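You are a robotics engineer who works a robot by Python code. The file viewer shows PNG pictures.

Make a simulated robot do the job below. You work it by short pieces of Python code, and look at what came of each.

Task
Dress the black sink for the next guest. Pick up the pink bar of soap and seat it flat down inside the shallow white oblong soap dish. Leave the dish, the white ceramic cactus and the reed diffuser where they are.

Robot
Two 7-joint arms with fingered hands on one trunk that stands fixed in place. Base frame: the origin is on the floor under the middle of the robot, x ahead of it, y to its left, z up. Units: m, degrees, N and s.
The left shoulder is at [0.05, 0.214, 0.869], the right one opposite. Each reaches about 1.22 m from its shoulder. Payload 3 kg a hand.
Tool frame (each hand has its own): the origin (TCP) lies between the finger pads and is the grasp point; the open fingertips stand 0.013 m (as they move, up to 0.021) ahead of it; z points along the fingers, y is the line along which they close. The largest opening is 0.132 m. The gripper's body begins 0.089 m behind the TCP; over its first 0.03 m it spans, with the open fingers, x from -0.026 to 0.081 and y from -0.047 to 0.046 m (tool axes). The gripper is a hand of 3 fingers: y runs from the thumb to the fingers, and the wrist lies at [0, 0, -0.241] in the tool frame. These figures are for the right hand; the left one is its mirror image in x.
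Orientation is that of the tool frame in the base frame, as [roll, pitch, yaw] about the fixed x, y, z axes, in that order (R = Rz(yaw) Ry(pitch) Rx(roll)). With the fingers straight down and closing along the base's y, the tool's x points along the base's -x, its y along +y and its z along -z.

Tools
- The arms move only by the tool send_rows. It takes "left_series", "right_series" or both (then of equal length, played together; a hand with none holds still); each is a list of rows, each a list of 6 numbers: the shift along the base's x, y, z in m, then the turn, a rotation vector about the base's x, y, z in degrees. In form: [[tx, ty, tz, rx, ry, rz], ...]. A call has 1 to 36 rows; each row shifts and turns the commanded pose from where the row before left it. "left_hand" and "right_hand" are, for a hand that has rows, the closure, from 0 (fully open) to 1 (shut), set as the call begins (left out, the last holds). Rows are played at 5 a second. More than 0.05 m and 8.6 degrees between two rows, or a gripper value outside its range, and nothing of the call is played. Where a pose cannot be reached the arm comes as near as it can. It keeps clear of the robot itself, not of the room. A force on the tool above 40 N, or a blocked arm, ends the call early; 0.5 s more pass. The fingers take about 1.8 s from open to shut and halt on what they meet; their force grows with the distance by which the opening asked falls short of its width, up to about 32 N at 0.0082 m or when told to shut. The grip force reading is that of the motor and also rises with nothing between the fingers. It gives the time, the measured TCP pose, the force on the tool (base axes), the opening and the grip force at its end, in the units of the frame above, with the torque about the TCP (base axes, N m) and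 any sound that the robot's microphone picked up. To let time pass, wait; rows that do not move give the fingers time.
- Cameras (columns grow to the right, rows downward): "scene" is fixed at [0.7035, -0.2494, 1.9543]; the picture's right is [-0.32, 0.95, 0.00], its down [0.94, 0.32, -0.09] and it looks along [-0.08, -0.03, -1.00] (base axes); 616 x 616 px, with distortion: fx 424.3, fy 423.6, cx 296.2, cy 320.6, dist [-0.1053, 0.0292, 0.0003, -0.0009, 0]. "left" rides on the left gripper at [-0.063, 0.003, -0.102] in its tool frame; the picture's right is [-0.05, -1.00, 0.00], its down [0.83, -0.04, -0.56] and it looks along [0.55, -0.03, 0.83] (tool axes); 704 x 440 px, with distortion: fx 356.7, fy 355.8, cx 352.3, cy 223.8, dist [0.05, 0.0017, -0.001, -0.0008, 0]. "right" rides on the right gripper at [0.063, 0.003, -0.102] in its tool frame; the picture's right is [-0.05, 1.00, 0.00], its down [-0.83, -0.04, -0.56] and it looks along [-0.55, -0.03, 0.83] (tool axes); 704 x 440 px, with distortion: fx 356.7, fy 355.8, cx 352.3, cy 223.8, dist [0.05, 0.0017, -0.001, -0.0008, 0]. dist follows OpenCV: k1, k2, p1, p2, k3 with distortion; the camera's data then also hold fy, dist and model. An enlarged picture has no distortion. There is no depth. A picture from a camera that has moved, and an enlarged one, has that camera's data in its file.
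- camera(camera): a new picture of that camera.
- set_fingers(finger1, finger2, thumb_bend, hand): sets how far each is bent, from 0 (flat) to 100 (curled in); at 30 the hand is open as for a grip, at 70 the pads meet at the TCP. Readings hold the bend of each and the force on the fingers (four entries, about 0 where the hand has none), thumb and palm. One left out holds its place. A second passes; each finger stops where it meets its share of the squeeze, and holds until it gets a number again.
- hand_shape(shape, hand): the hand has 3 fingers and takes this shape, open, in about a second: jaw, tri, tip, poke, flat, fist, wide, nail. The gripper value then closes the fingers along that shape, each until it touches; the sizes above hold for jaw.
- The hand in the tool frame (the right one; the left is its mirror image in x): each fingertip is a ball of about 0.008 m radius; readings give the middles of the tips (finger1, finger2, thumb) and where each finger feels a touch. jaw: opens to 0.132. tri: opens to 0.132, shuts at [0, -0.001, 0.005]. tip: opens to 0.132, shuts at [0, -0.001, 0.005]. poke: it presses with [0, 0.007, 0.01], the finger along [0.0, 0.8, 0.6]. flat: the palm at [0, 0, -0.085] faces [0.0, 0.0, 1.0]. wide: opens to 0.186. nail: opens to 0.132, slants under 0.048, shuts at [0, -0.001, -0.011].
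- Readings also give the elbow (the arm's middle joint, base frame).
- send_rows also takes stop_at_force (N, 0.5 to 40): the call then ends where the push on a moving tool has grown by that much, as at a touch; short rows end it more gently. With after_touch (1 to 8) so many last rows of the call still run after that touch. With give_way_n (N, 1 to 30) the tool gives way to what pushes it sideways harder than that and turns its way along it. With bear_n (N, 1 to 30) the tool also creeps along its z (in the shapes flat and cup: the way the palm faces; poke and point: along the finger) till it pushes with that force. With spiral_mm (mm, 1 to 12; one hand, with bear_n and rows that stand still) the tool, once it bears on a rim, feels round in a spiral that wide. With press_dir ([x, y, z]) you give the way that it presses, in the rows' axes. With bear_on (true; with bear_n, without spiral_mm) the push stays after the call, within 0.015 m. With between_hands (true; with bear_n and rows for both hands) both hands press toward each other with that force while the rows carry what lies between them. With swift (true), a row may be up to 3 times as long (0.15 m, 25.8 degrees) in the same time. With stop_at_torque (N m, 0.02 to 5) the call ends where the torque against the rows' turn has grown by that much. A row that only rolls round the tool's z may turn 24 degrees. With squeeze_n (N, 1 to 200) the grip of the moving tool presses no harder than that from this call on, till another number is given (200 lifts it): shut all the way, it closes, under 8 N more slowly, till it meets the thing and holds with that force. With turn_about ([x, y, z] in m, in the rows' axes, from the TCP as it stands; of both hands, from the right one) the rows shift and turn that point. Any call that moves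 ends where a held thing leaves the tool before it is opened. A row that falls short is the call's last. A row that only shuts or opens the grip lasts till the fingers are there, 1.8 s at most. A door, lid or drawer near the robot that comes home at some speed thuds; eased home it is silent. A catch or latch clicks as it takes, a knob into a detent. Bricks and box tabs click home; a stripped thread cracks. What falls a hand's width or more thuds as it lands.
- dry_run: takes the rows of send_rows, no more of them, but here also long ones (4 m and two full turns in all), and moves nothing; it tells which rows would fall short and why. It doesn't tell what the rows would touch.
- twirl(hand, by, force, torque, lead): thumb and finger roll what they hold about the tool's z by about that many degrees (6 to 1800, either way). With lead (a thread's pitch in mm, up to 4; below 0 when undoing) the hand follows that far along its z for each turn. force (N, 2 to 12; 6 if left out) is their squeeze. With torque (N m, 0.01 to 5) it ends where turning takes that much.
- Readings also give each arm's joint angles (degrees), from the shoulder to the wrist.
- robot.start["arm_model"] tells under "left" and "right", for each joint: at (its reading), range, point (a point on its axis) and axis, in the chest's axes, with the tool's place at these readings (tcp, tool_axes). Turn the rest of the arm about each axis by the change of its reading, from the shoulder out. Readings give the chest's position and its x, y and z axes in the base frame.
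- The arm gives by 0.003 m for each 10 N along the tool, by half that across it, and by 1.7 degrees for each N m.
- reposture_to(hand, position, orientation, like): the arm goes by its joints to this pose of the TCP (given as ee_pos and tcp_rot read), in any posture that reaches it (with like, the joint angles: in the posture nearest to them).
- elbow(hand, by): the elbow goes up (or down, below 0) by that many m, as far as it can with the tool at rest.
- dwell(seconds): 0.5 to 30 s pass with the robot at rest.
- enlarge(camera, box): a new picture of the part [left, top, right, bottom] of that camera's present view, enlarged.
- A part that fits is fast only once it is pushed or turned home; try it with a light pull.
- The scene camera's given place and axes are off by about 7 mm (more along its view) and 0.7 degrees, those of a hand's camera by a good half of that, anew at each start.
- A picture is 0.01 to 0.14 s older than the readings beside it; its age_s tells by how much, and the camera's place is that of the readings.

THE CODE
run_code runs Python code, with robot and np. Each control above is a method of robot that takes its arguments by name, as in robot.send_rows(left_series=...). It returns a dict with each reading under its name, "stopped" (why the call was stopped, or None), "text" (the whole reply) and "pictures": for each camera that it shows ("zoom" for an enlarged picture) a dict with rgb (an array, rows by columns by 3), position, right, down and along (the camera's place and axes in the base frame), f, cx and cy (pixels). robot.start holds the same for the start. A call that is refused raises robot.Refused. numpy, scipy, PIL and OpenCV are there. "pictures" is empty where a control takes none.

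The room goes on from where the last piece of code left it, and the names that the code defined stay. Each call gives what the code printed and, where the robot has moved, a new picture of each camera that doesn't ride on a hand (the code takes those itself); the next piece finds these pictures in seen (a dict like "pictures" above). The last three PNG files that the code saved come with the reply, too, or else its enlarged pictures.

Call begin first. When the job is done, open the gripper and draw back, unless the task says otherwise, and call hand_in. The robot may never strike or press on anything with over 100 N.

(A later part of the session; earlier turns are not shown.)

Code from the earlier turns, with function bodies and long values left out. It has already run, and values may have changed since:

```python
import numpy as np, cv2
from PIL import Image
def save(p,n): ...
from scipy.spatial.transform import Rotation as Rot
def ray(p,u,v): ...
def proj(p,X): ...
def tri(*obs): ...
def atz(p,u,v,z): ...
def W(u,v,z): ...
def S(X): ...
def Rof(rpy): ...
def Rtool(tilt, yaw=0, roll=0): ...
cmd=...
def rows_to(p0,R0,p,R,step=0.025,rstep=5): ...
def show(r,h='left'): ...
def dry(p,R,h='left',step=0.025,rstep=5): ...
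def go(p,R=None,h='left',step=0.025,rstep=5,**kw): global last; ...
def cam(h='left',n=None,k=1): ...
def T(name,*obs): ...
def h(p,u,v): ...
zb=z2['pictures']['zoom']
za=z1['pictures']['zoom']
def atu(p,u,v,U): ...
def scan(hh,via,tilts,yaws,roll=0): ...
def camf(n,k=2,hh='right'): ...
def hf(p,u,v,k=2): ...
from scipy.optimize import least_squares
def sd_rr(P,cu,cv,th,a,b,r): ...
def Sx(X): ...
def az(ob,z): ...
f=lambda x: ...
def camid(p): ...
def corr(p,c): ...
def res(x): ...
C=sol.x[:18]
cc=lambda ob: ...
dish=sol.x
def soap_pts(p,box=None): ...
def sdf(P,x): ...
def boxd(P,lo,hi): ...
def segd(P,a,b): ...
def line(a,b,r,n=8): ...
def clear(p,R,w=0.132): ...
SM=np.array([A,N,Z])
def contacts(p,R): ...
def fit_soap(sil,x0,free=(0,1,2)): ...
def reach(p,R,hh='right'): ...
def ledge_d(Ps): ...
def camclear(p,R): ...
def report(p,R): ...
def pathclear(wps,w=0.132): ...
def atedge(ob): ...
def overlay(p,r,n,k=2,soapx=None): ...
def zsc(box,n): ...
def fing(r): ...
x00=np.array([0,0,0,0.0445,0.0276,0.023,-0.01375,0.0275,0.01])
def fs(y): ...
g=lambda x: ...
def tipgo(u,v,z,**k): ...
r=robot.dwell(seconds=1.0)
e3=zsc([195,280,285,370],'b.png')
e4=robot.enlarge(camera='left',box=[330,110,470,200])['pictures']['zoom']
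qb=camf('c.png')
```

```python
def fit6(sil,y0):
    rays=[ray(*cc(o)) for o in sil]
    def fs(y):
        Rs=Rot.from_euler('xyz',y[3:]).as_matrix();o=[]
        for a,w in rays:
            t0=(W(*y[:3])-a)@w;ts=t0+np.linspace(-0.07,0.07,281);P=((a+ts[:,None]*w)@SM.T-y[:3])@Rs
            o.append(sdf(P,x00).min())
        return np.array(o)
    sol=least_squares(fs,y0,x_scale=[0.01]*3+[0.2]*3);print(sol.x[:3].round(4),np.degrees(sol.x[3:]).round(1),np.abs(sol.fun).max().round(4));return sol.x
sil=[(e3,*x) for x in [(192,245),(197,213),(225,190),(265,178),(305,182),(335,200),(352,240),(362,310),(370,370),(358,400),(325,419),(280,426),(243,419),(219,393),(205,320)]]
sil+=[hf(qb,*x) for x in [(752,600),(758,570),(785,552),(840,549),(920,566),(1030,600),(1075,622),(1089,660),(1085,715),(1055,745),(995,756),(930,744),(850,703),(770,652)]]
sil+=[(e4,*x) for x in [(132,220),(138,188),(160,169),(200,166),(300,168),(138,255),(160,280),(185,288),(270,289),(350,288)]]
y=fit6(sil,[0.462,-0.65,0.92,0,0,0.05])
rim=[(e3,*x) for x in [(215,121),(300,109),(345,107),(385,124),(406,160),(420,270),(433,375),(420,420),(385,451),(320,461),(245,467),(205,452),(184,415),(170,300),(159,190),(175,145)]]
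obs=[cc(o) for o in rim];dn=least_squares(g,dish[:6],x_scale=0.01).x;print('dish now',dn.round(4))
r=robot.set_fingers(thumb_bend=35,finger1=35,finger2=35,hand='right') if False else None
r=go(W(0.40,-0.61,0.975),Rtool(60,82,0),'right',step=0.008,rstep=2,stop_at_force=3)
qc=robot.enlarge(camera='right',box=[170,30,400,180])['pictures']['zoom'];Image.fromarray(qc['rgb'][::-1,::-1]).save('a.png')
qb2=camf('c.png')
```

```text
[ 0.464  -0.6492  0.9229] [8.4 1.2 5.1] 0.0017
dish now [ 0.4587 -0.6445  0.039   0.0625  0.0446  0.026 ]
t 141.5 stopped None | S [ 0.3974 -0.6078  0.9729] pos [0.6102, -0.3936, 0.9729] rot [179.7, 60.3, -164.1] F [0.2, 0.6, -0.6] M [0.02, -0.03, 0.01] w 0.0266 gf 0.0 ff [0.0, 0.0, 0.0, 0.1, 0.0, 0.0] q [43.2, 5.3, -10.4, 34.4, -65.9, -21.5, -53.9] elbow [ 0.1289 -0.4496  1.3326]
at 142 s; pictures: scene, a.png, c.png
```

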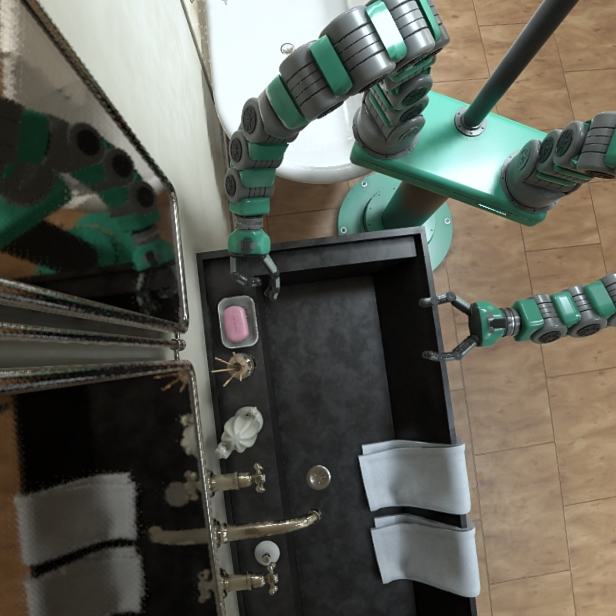

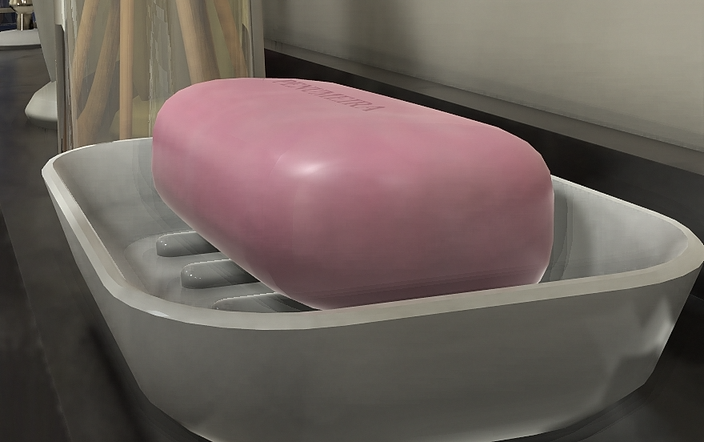

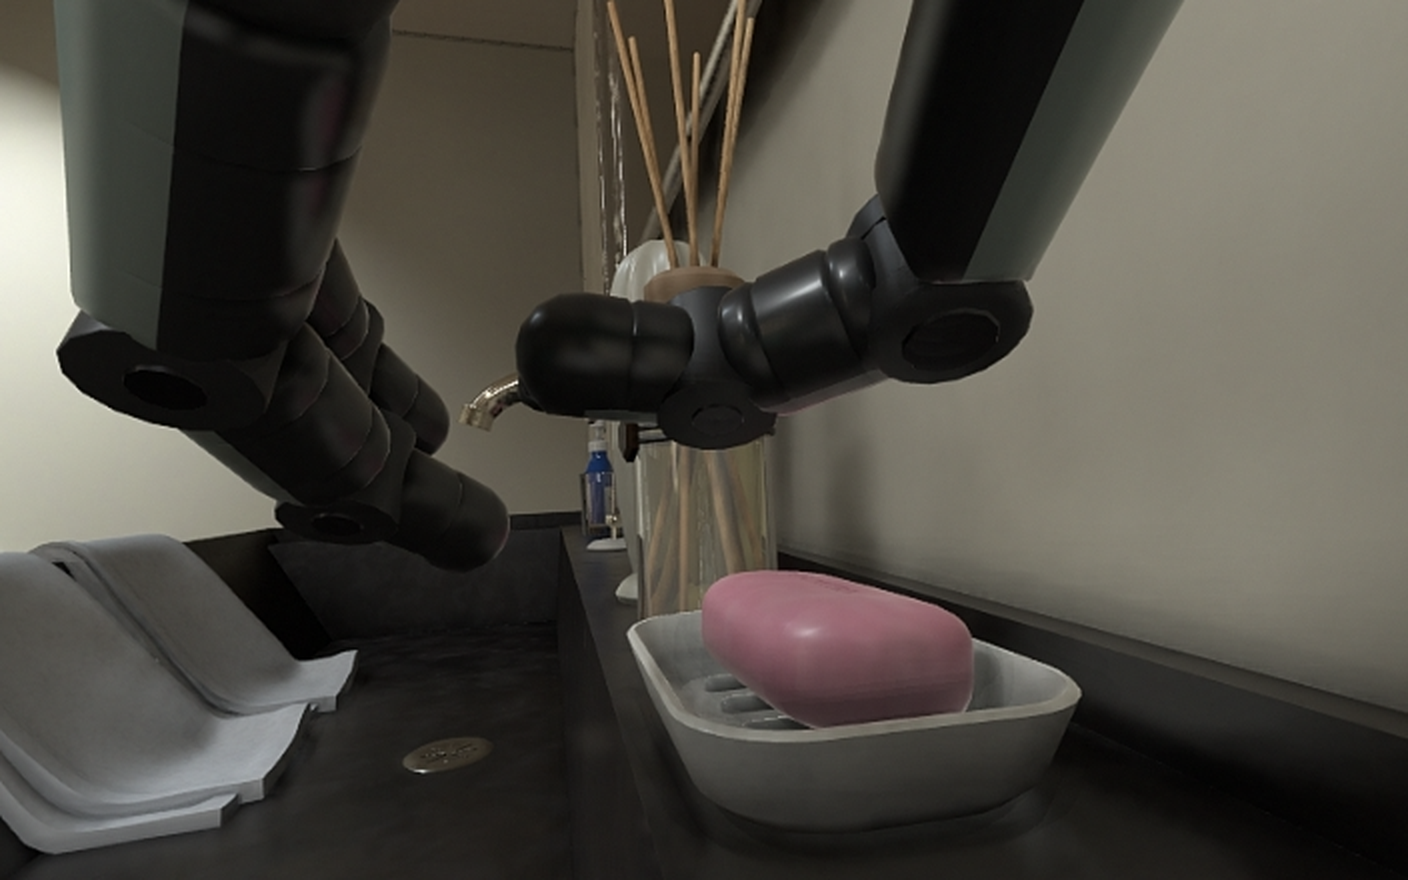

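```python
r=go(W(0.432,-0.664,0.968),Rtool(60,80,0),'right',step=0.006,rstep=2,stop_at_force=3)
r=robot.dwell(seconds=0.5)
qc=robot.enlarge(camera='right',box=[240,30,500,200])['pictures']['zoom'];print(S(qc['position']))
def drawlines(p,segs,n,flip=True,k=2):
    im=np.ascontiguousarray(cv2.resize(p['rgb'],None,fx=k,fy=k,interpolation=cv2.INTER_CUBIC));q=corr(p,C)
    for a,b in segs:
        uv=proj(q,np.array([a,b]))*k;cv2.line(im,tuple(map(int,uv[0])),tuple(map(int,uv[1])),(0,255,0),1)
    Image.fromarray(im[::-1,::-1] if flip else im).save(n)
segs=[(W(0.435,-0.69,z),W(0.432,-0.61,z)) for z in [0.91,0.937]]+[(W(0.3965,-0.67,0.921),W(0.3945,-0.625,0.921))]+[(W(0.435,v,0.905),W(0.435,v,0.94)) for v in [-0.681,-0.622]]
drawlines(qc,segs,'a.png')
e5=zsc([212,296,264,348],'b.png')
Image.fromarray(zb['rgb'][200:380,210:390]).resize((720,720),Image.LANCZOS).save('c.png')
```

```text
t 144.5 stopped None | S [ 0.4317 -0.6621  0.9675] pos [0.6637, -0.4293, 0.9675] rot [-179.7, 60.1, -165.8] F [-0.5, 0.7, 0.5] M [0.0, 0.02, -0.01] w 0.0251 gf 0.0 ff [0.0, 0.0, 0.0, 0.0, 0.0, 0.0] q [43.2, 7.7, -9.5, 31.4, -66.1, -19.4, -49.6] elbow [ 0.1434 -0.4828  1.3163]
[ 0.3144 -0.6377  0.9626]
at 145 s; pictures: scene, a.png, b.png, c.png
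```

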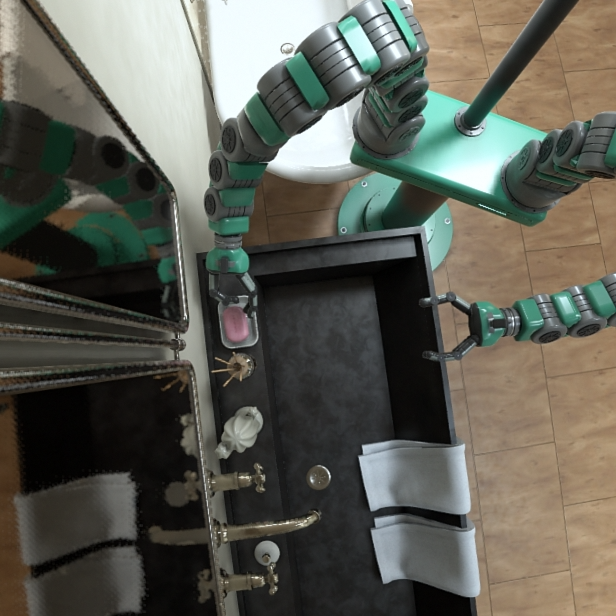

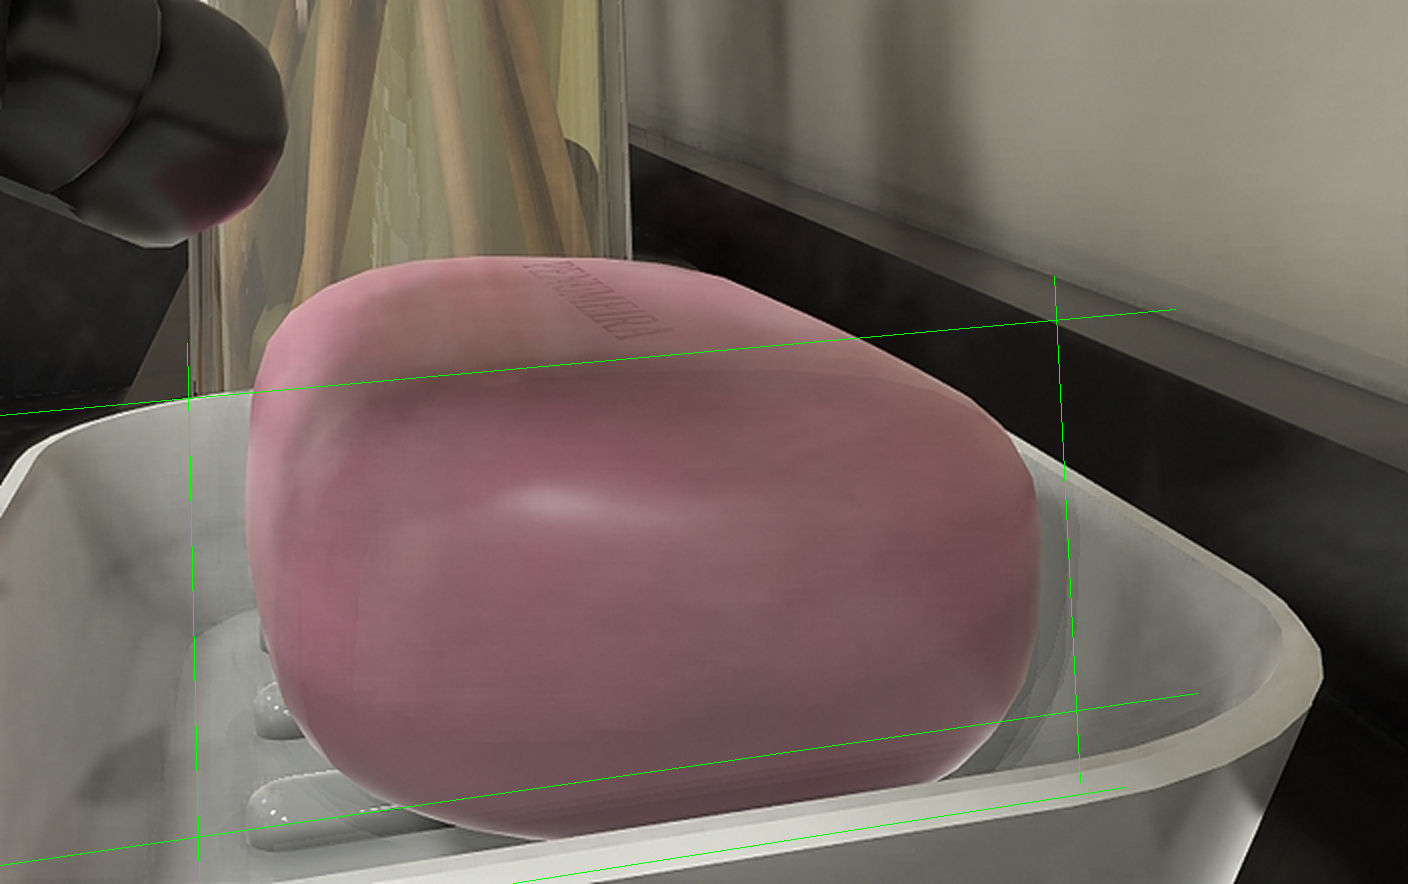

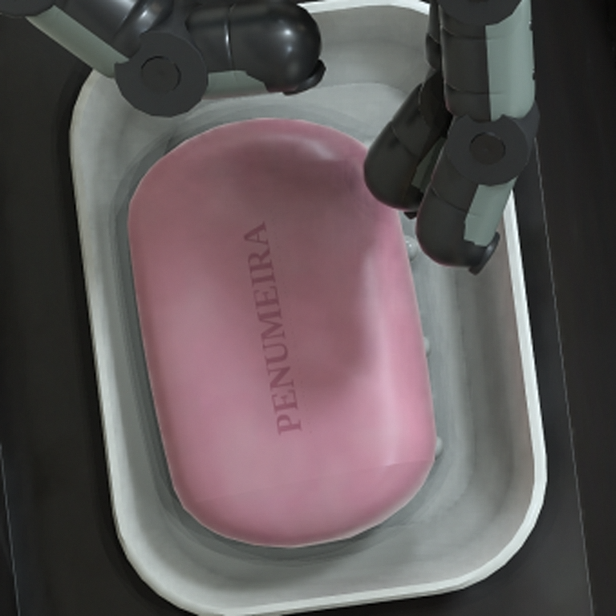

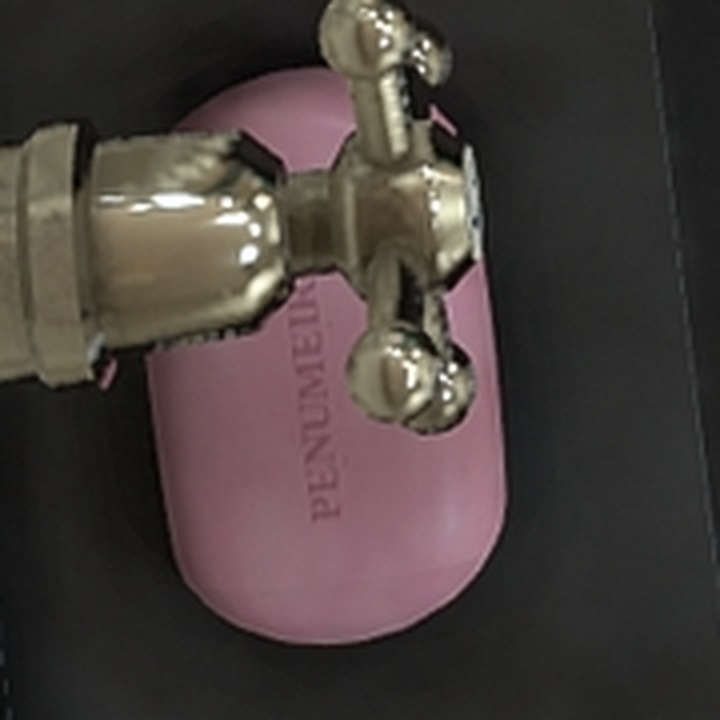

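```python
r=go(W(0.41,-0.60,1.02),Rtool(55,70,0),'right',step=0.012,rstep=3,stop_at_force=5)
t=dry(W(0.55,-0.05,1.2),Rtool(60))
if 'every row' in t['text']: go(W(0.55,-0.05,1.2),Rtool(60),left_hand=0.0)
r=go(W(0.36,-0.47,1.13),Rtool(40,45,0),'right',step=0.02,rstep=4)
r=robot.hand_shape(shape='jaw',hand='right')
r=robot.send_rows(right_series=[[0]*6]*3,right_hand=0.0);show(r,'right')
p0=np.array(robot.start['right_ee_pos']);R0=Rof(robot.start['right_tcp_rot'])
t=dry(p0+[0,0.03,0],R0,'right')
if 'every row' in t['text']: go(p0+[0,0.03,0],R0,'right',step=0.02,rstep=4)
r=robot.dwell(seconds=3)
f1=zsc([180,270,330,420],'tmp1.png');f2=zsc([180,410,340,570],'tmp2.png')
Image.fromarray(np.hstack([za['rgb'],f1['rgb']])).save('a.png');Image.fromarray(np.hstack([zb['rgb'],f2['rgb']])).save('b.png')
pl=cam('left','c.png',2)
```

```text
t 149.0 stopped None | S [ 0.4101 -0.5994  1.0189] pos [0.6184, -0.3808, 1.0189] rot [179.5, 55.2, -176.4] F [-0.1, -0.6, -0.8] M [0.0, 0.0, -0.02] w 0.0257 gf 0.0 ff [0.1, 0.1, 0.0, 0.0, 0.1, 0.1] q [32.0, 2.1, -6.1, 34.5, -64.1, -13.3, -42.3] elbow [ 0.1164 -0.3828  1.3782]
every row is in reach
left fingertips at the last pose, as now bent (base frame): [[0.575, 0.189, 1.208], [0.57, 0.2, 1.187], [0.475, 0.153, 1.199]]
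t 151.2 stopped None | S [ 0.5496 -0.0496  1.2027] pos [0.5223, 0.1782, 1.2027] rot [-179.8, 59.8, 114.3] F [-0.2, 0.2, -0.8] M [0.0, -0.01, 0.0] w 0.1319 gf 0.0 ff [0.0, 0.0, 0.1, 0.0, 0.0, 0.0] q [30.2, 1.2, 3.8, 26.2, 52.1, 28.1, -17.7] elbow [0.3251 0.2289 1.4502]
t 153.5 stopped None | S [ 0.3612 -0.4679  1.1287] pos [0.5203, -0.2805, 1.1287] rot [179.9, 40.1, 159.0] F [-0.2, 0.2, 0.4] M [0.02, 0.01, 0.04] w 0.0263 gf 0.1 ff [0.1, 0.0, 0.0, 0.0, 0.1, 0.1] q [-7.5, -5.5, 13.0, 31.9, -63.4, 16.0, -25.9] elbow [-7.0000e-04 -3.1890e-01  1.4409e+00]
t 155.4 stopped None | S [ 0.3615 -0.4683  1.1291] pos [0.5207, -0.2808, 1.1291] rot [180.0, 40.1, 159.0] F [-0.6, 0.4, 0.1] M [0.0, 0.0, 0.01] w 0.1305 gf 0.0 ff [0.0, 0.0, 0.0, 0.0, 0.0, 0.1] q [-7.6, -5.5, 12.9, 31.9, -63.3, 16.1, -25.8] elbow [-4.0000e-04 -3.2020e-01  1.4448e+00]
every row is in reach
right fingertips at the last pose, as now bent (base frame): [[0.365, -0.297, 1.207], [0.388, -0.306, 1.206], [0.325, -0.441, 1.209]]
t 158.1 stopped None | S [ 0.1671 -0.4808  1.2128] pos [0.3482, -0.3713, 1.2128] rot [-180.0, 0.3, 159.8] F [-0.6, -0.1, 0.0] M [0.02, 0.02, 0.01] w 0.1305 gf 0.1 ff [0.0, 0.1, 0.1, 0.0, 0.0, 0.1] q [-11.4, -5.4, 19.1, 19.5, -41.2, 38.5, -66.8] elbow [-0.0662 -0.3899  1.4676]
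at 161 s; pictures: scene, a.png, b.png, c.png
```

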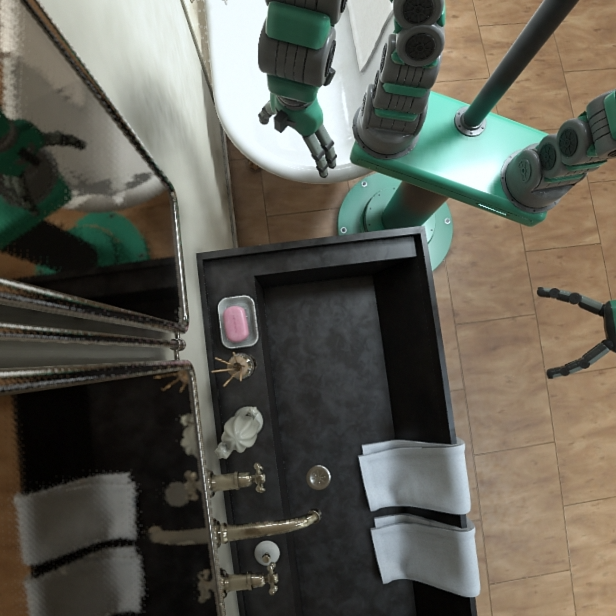

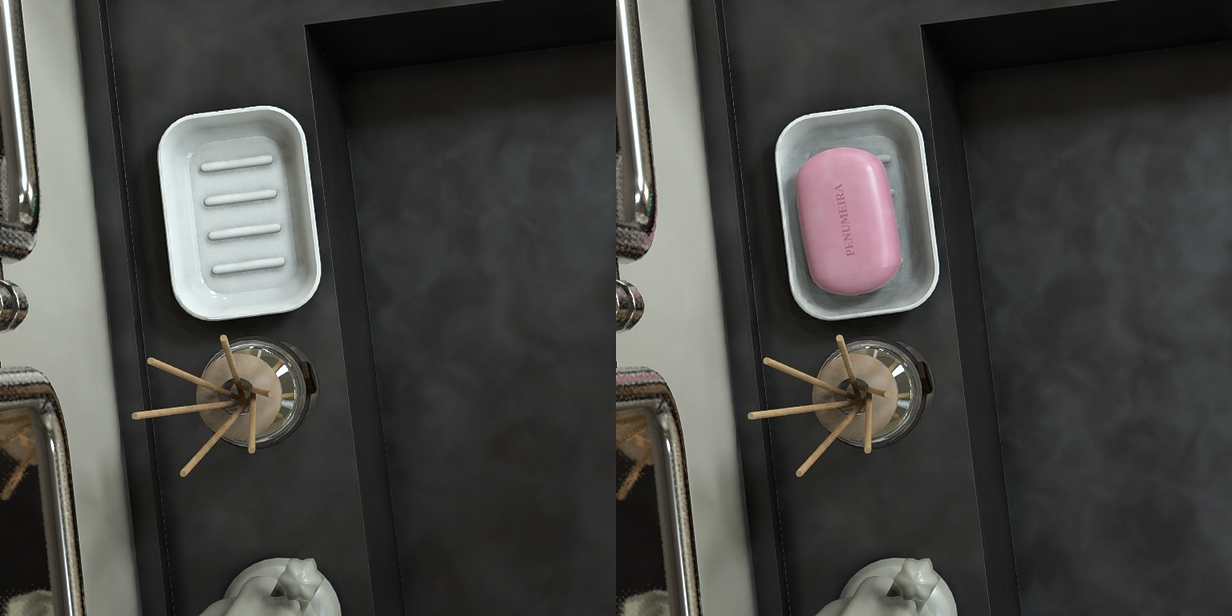

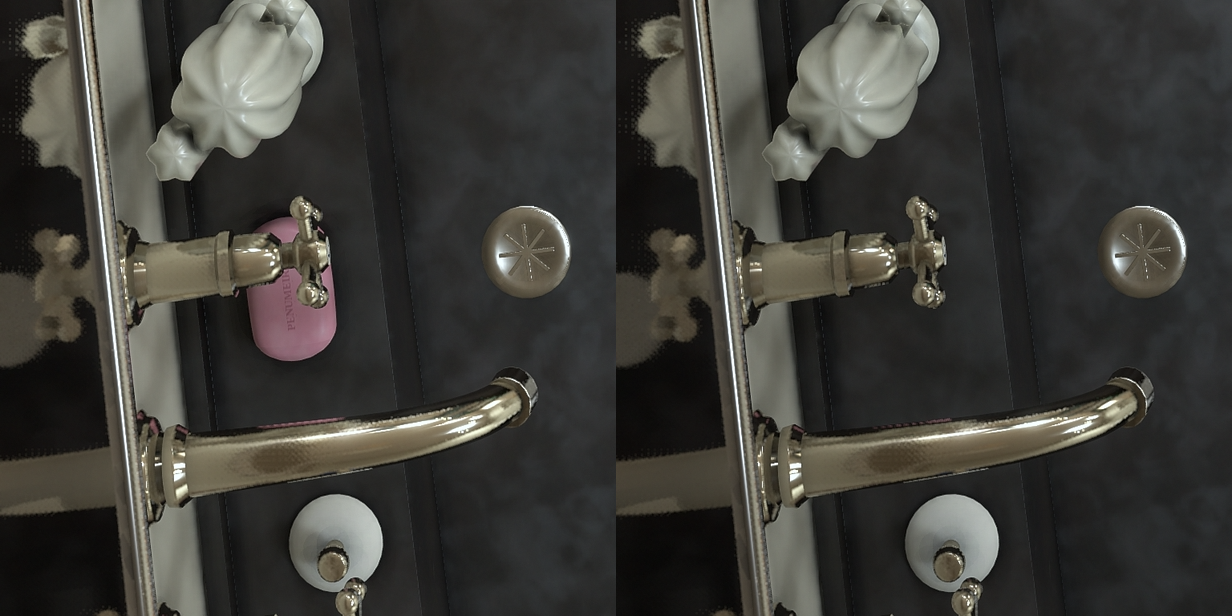

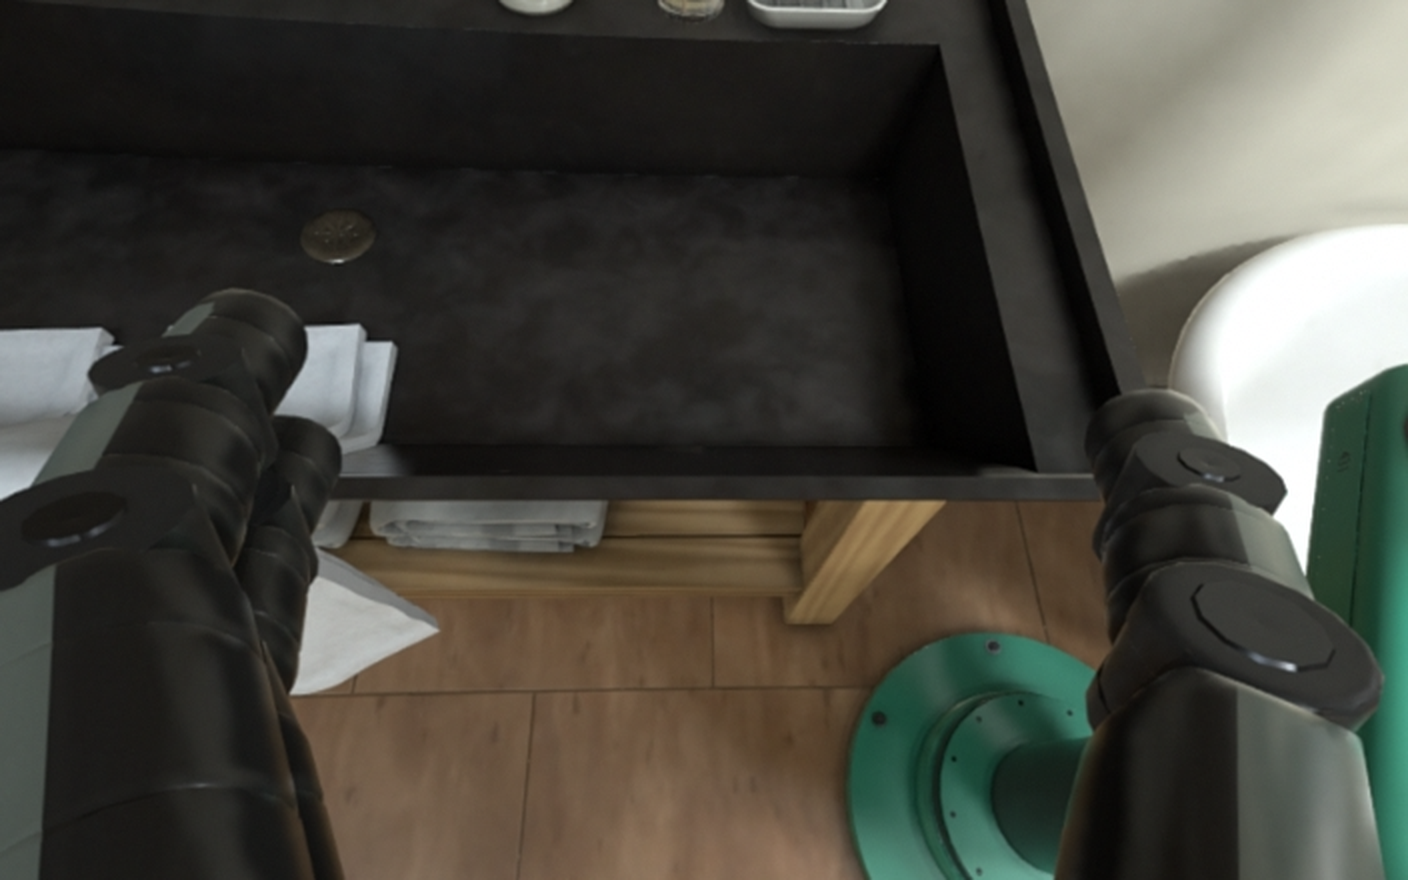

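Request:
hand_in()

```text
Handed in.
```

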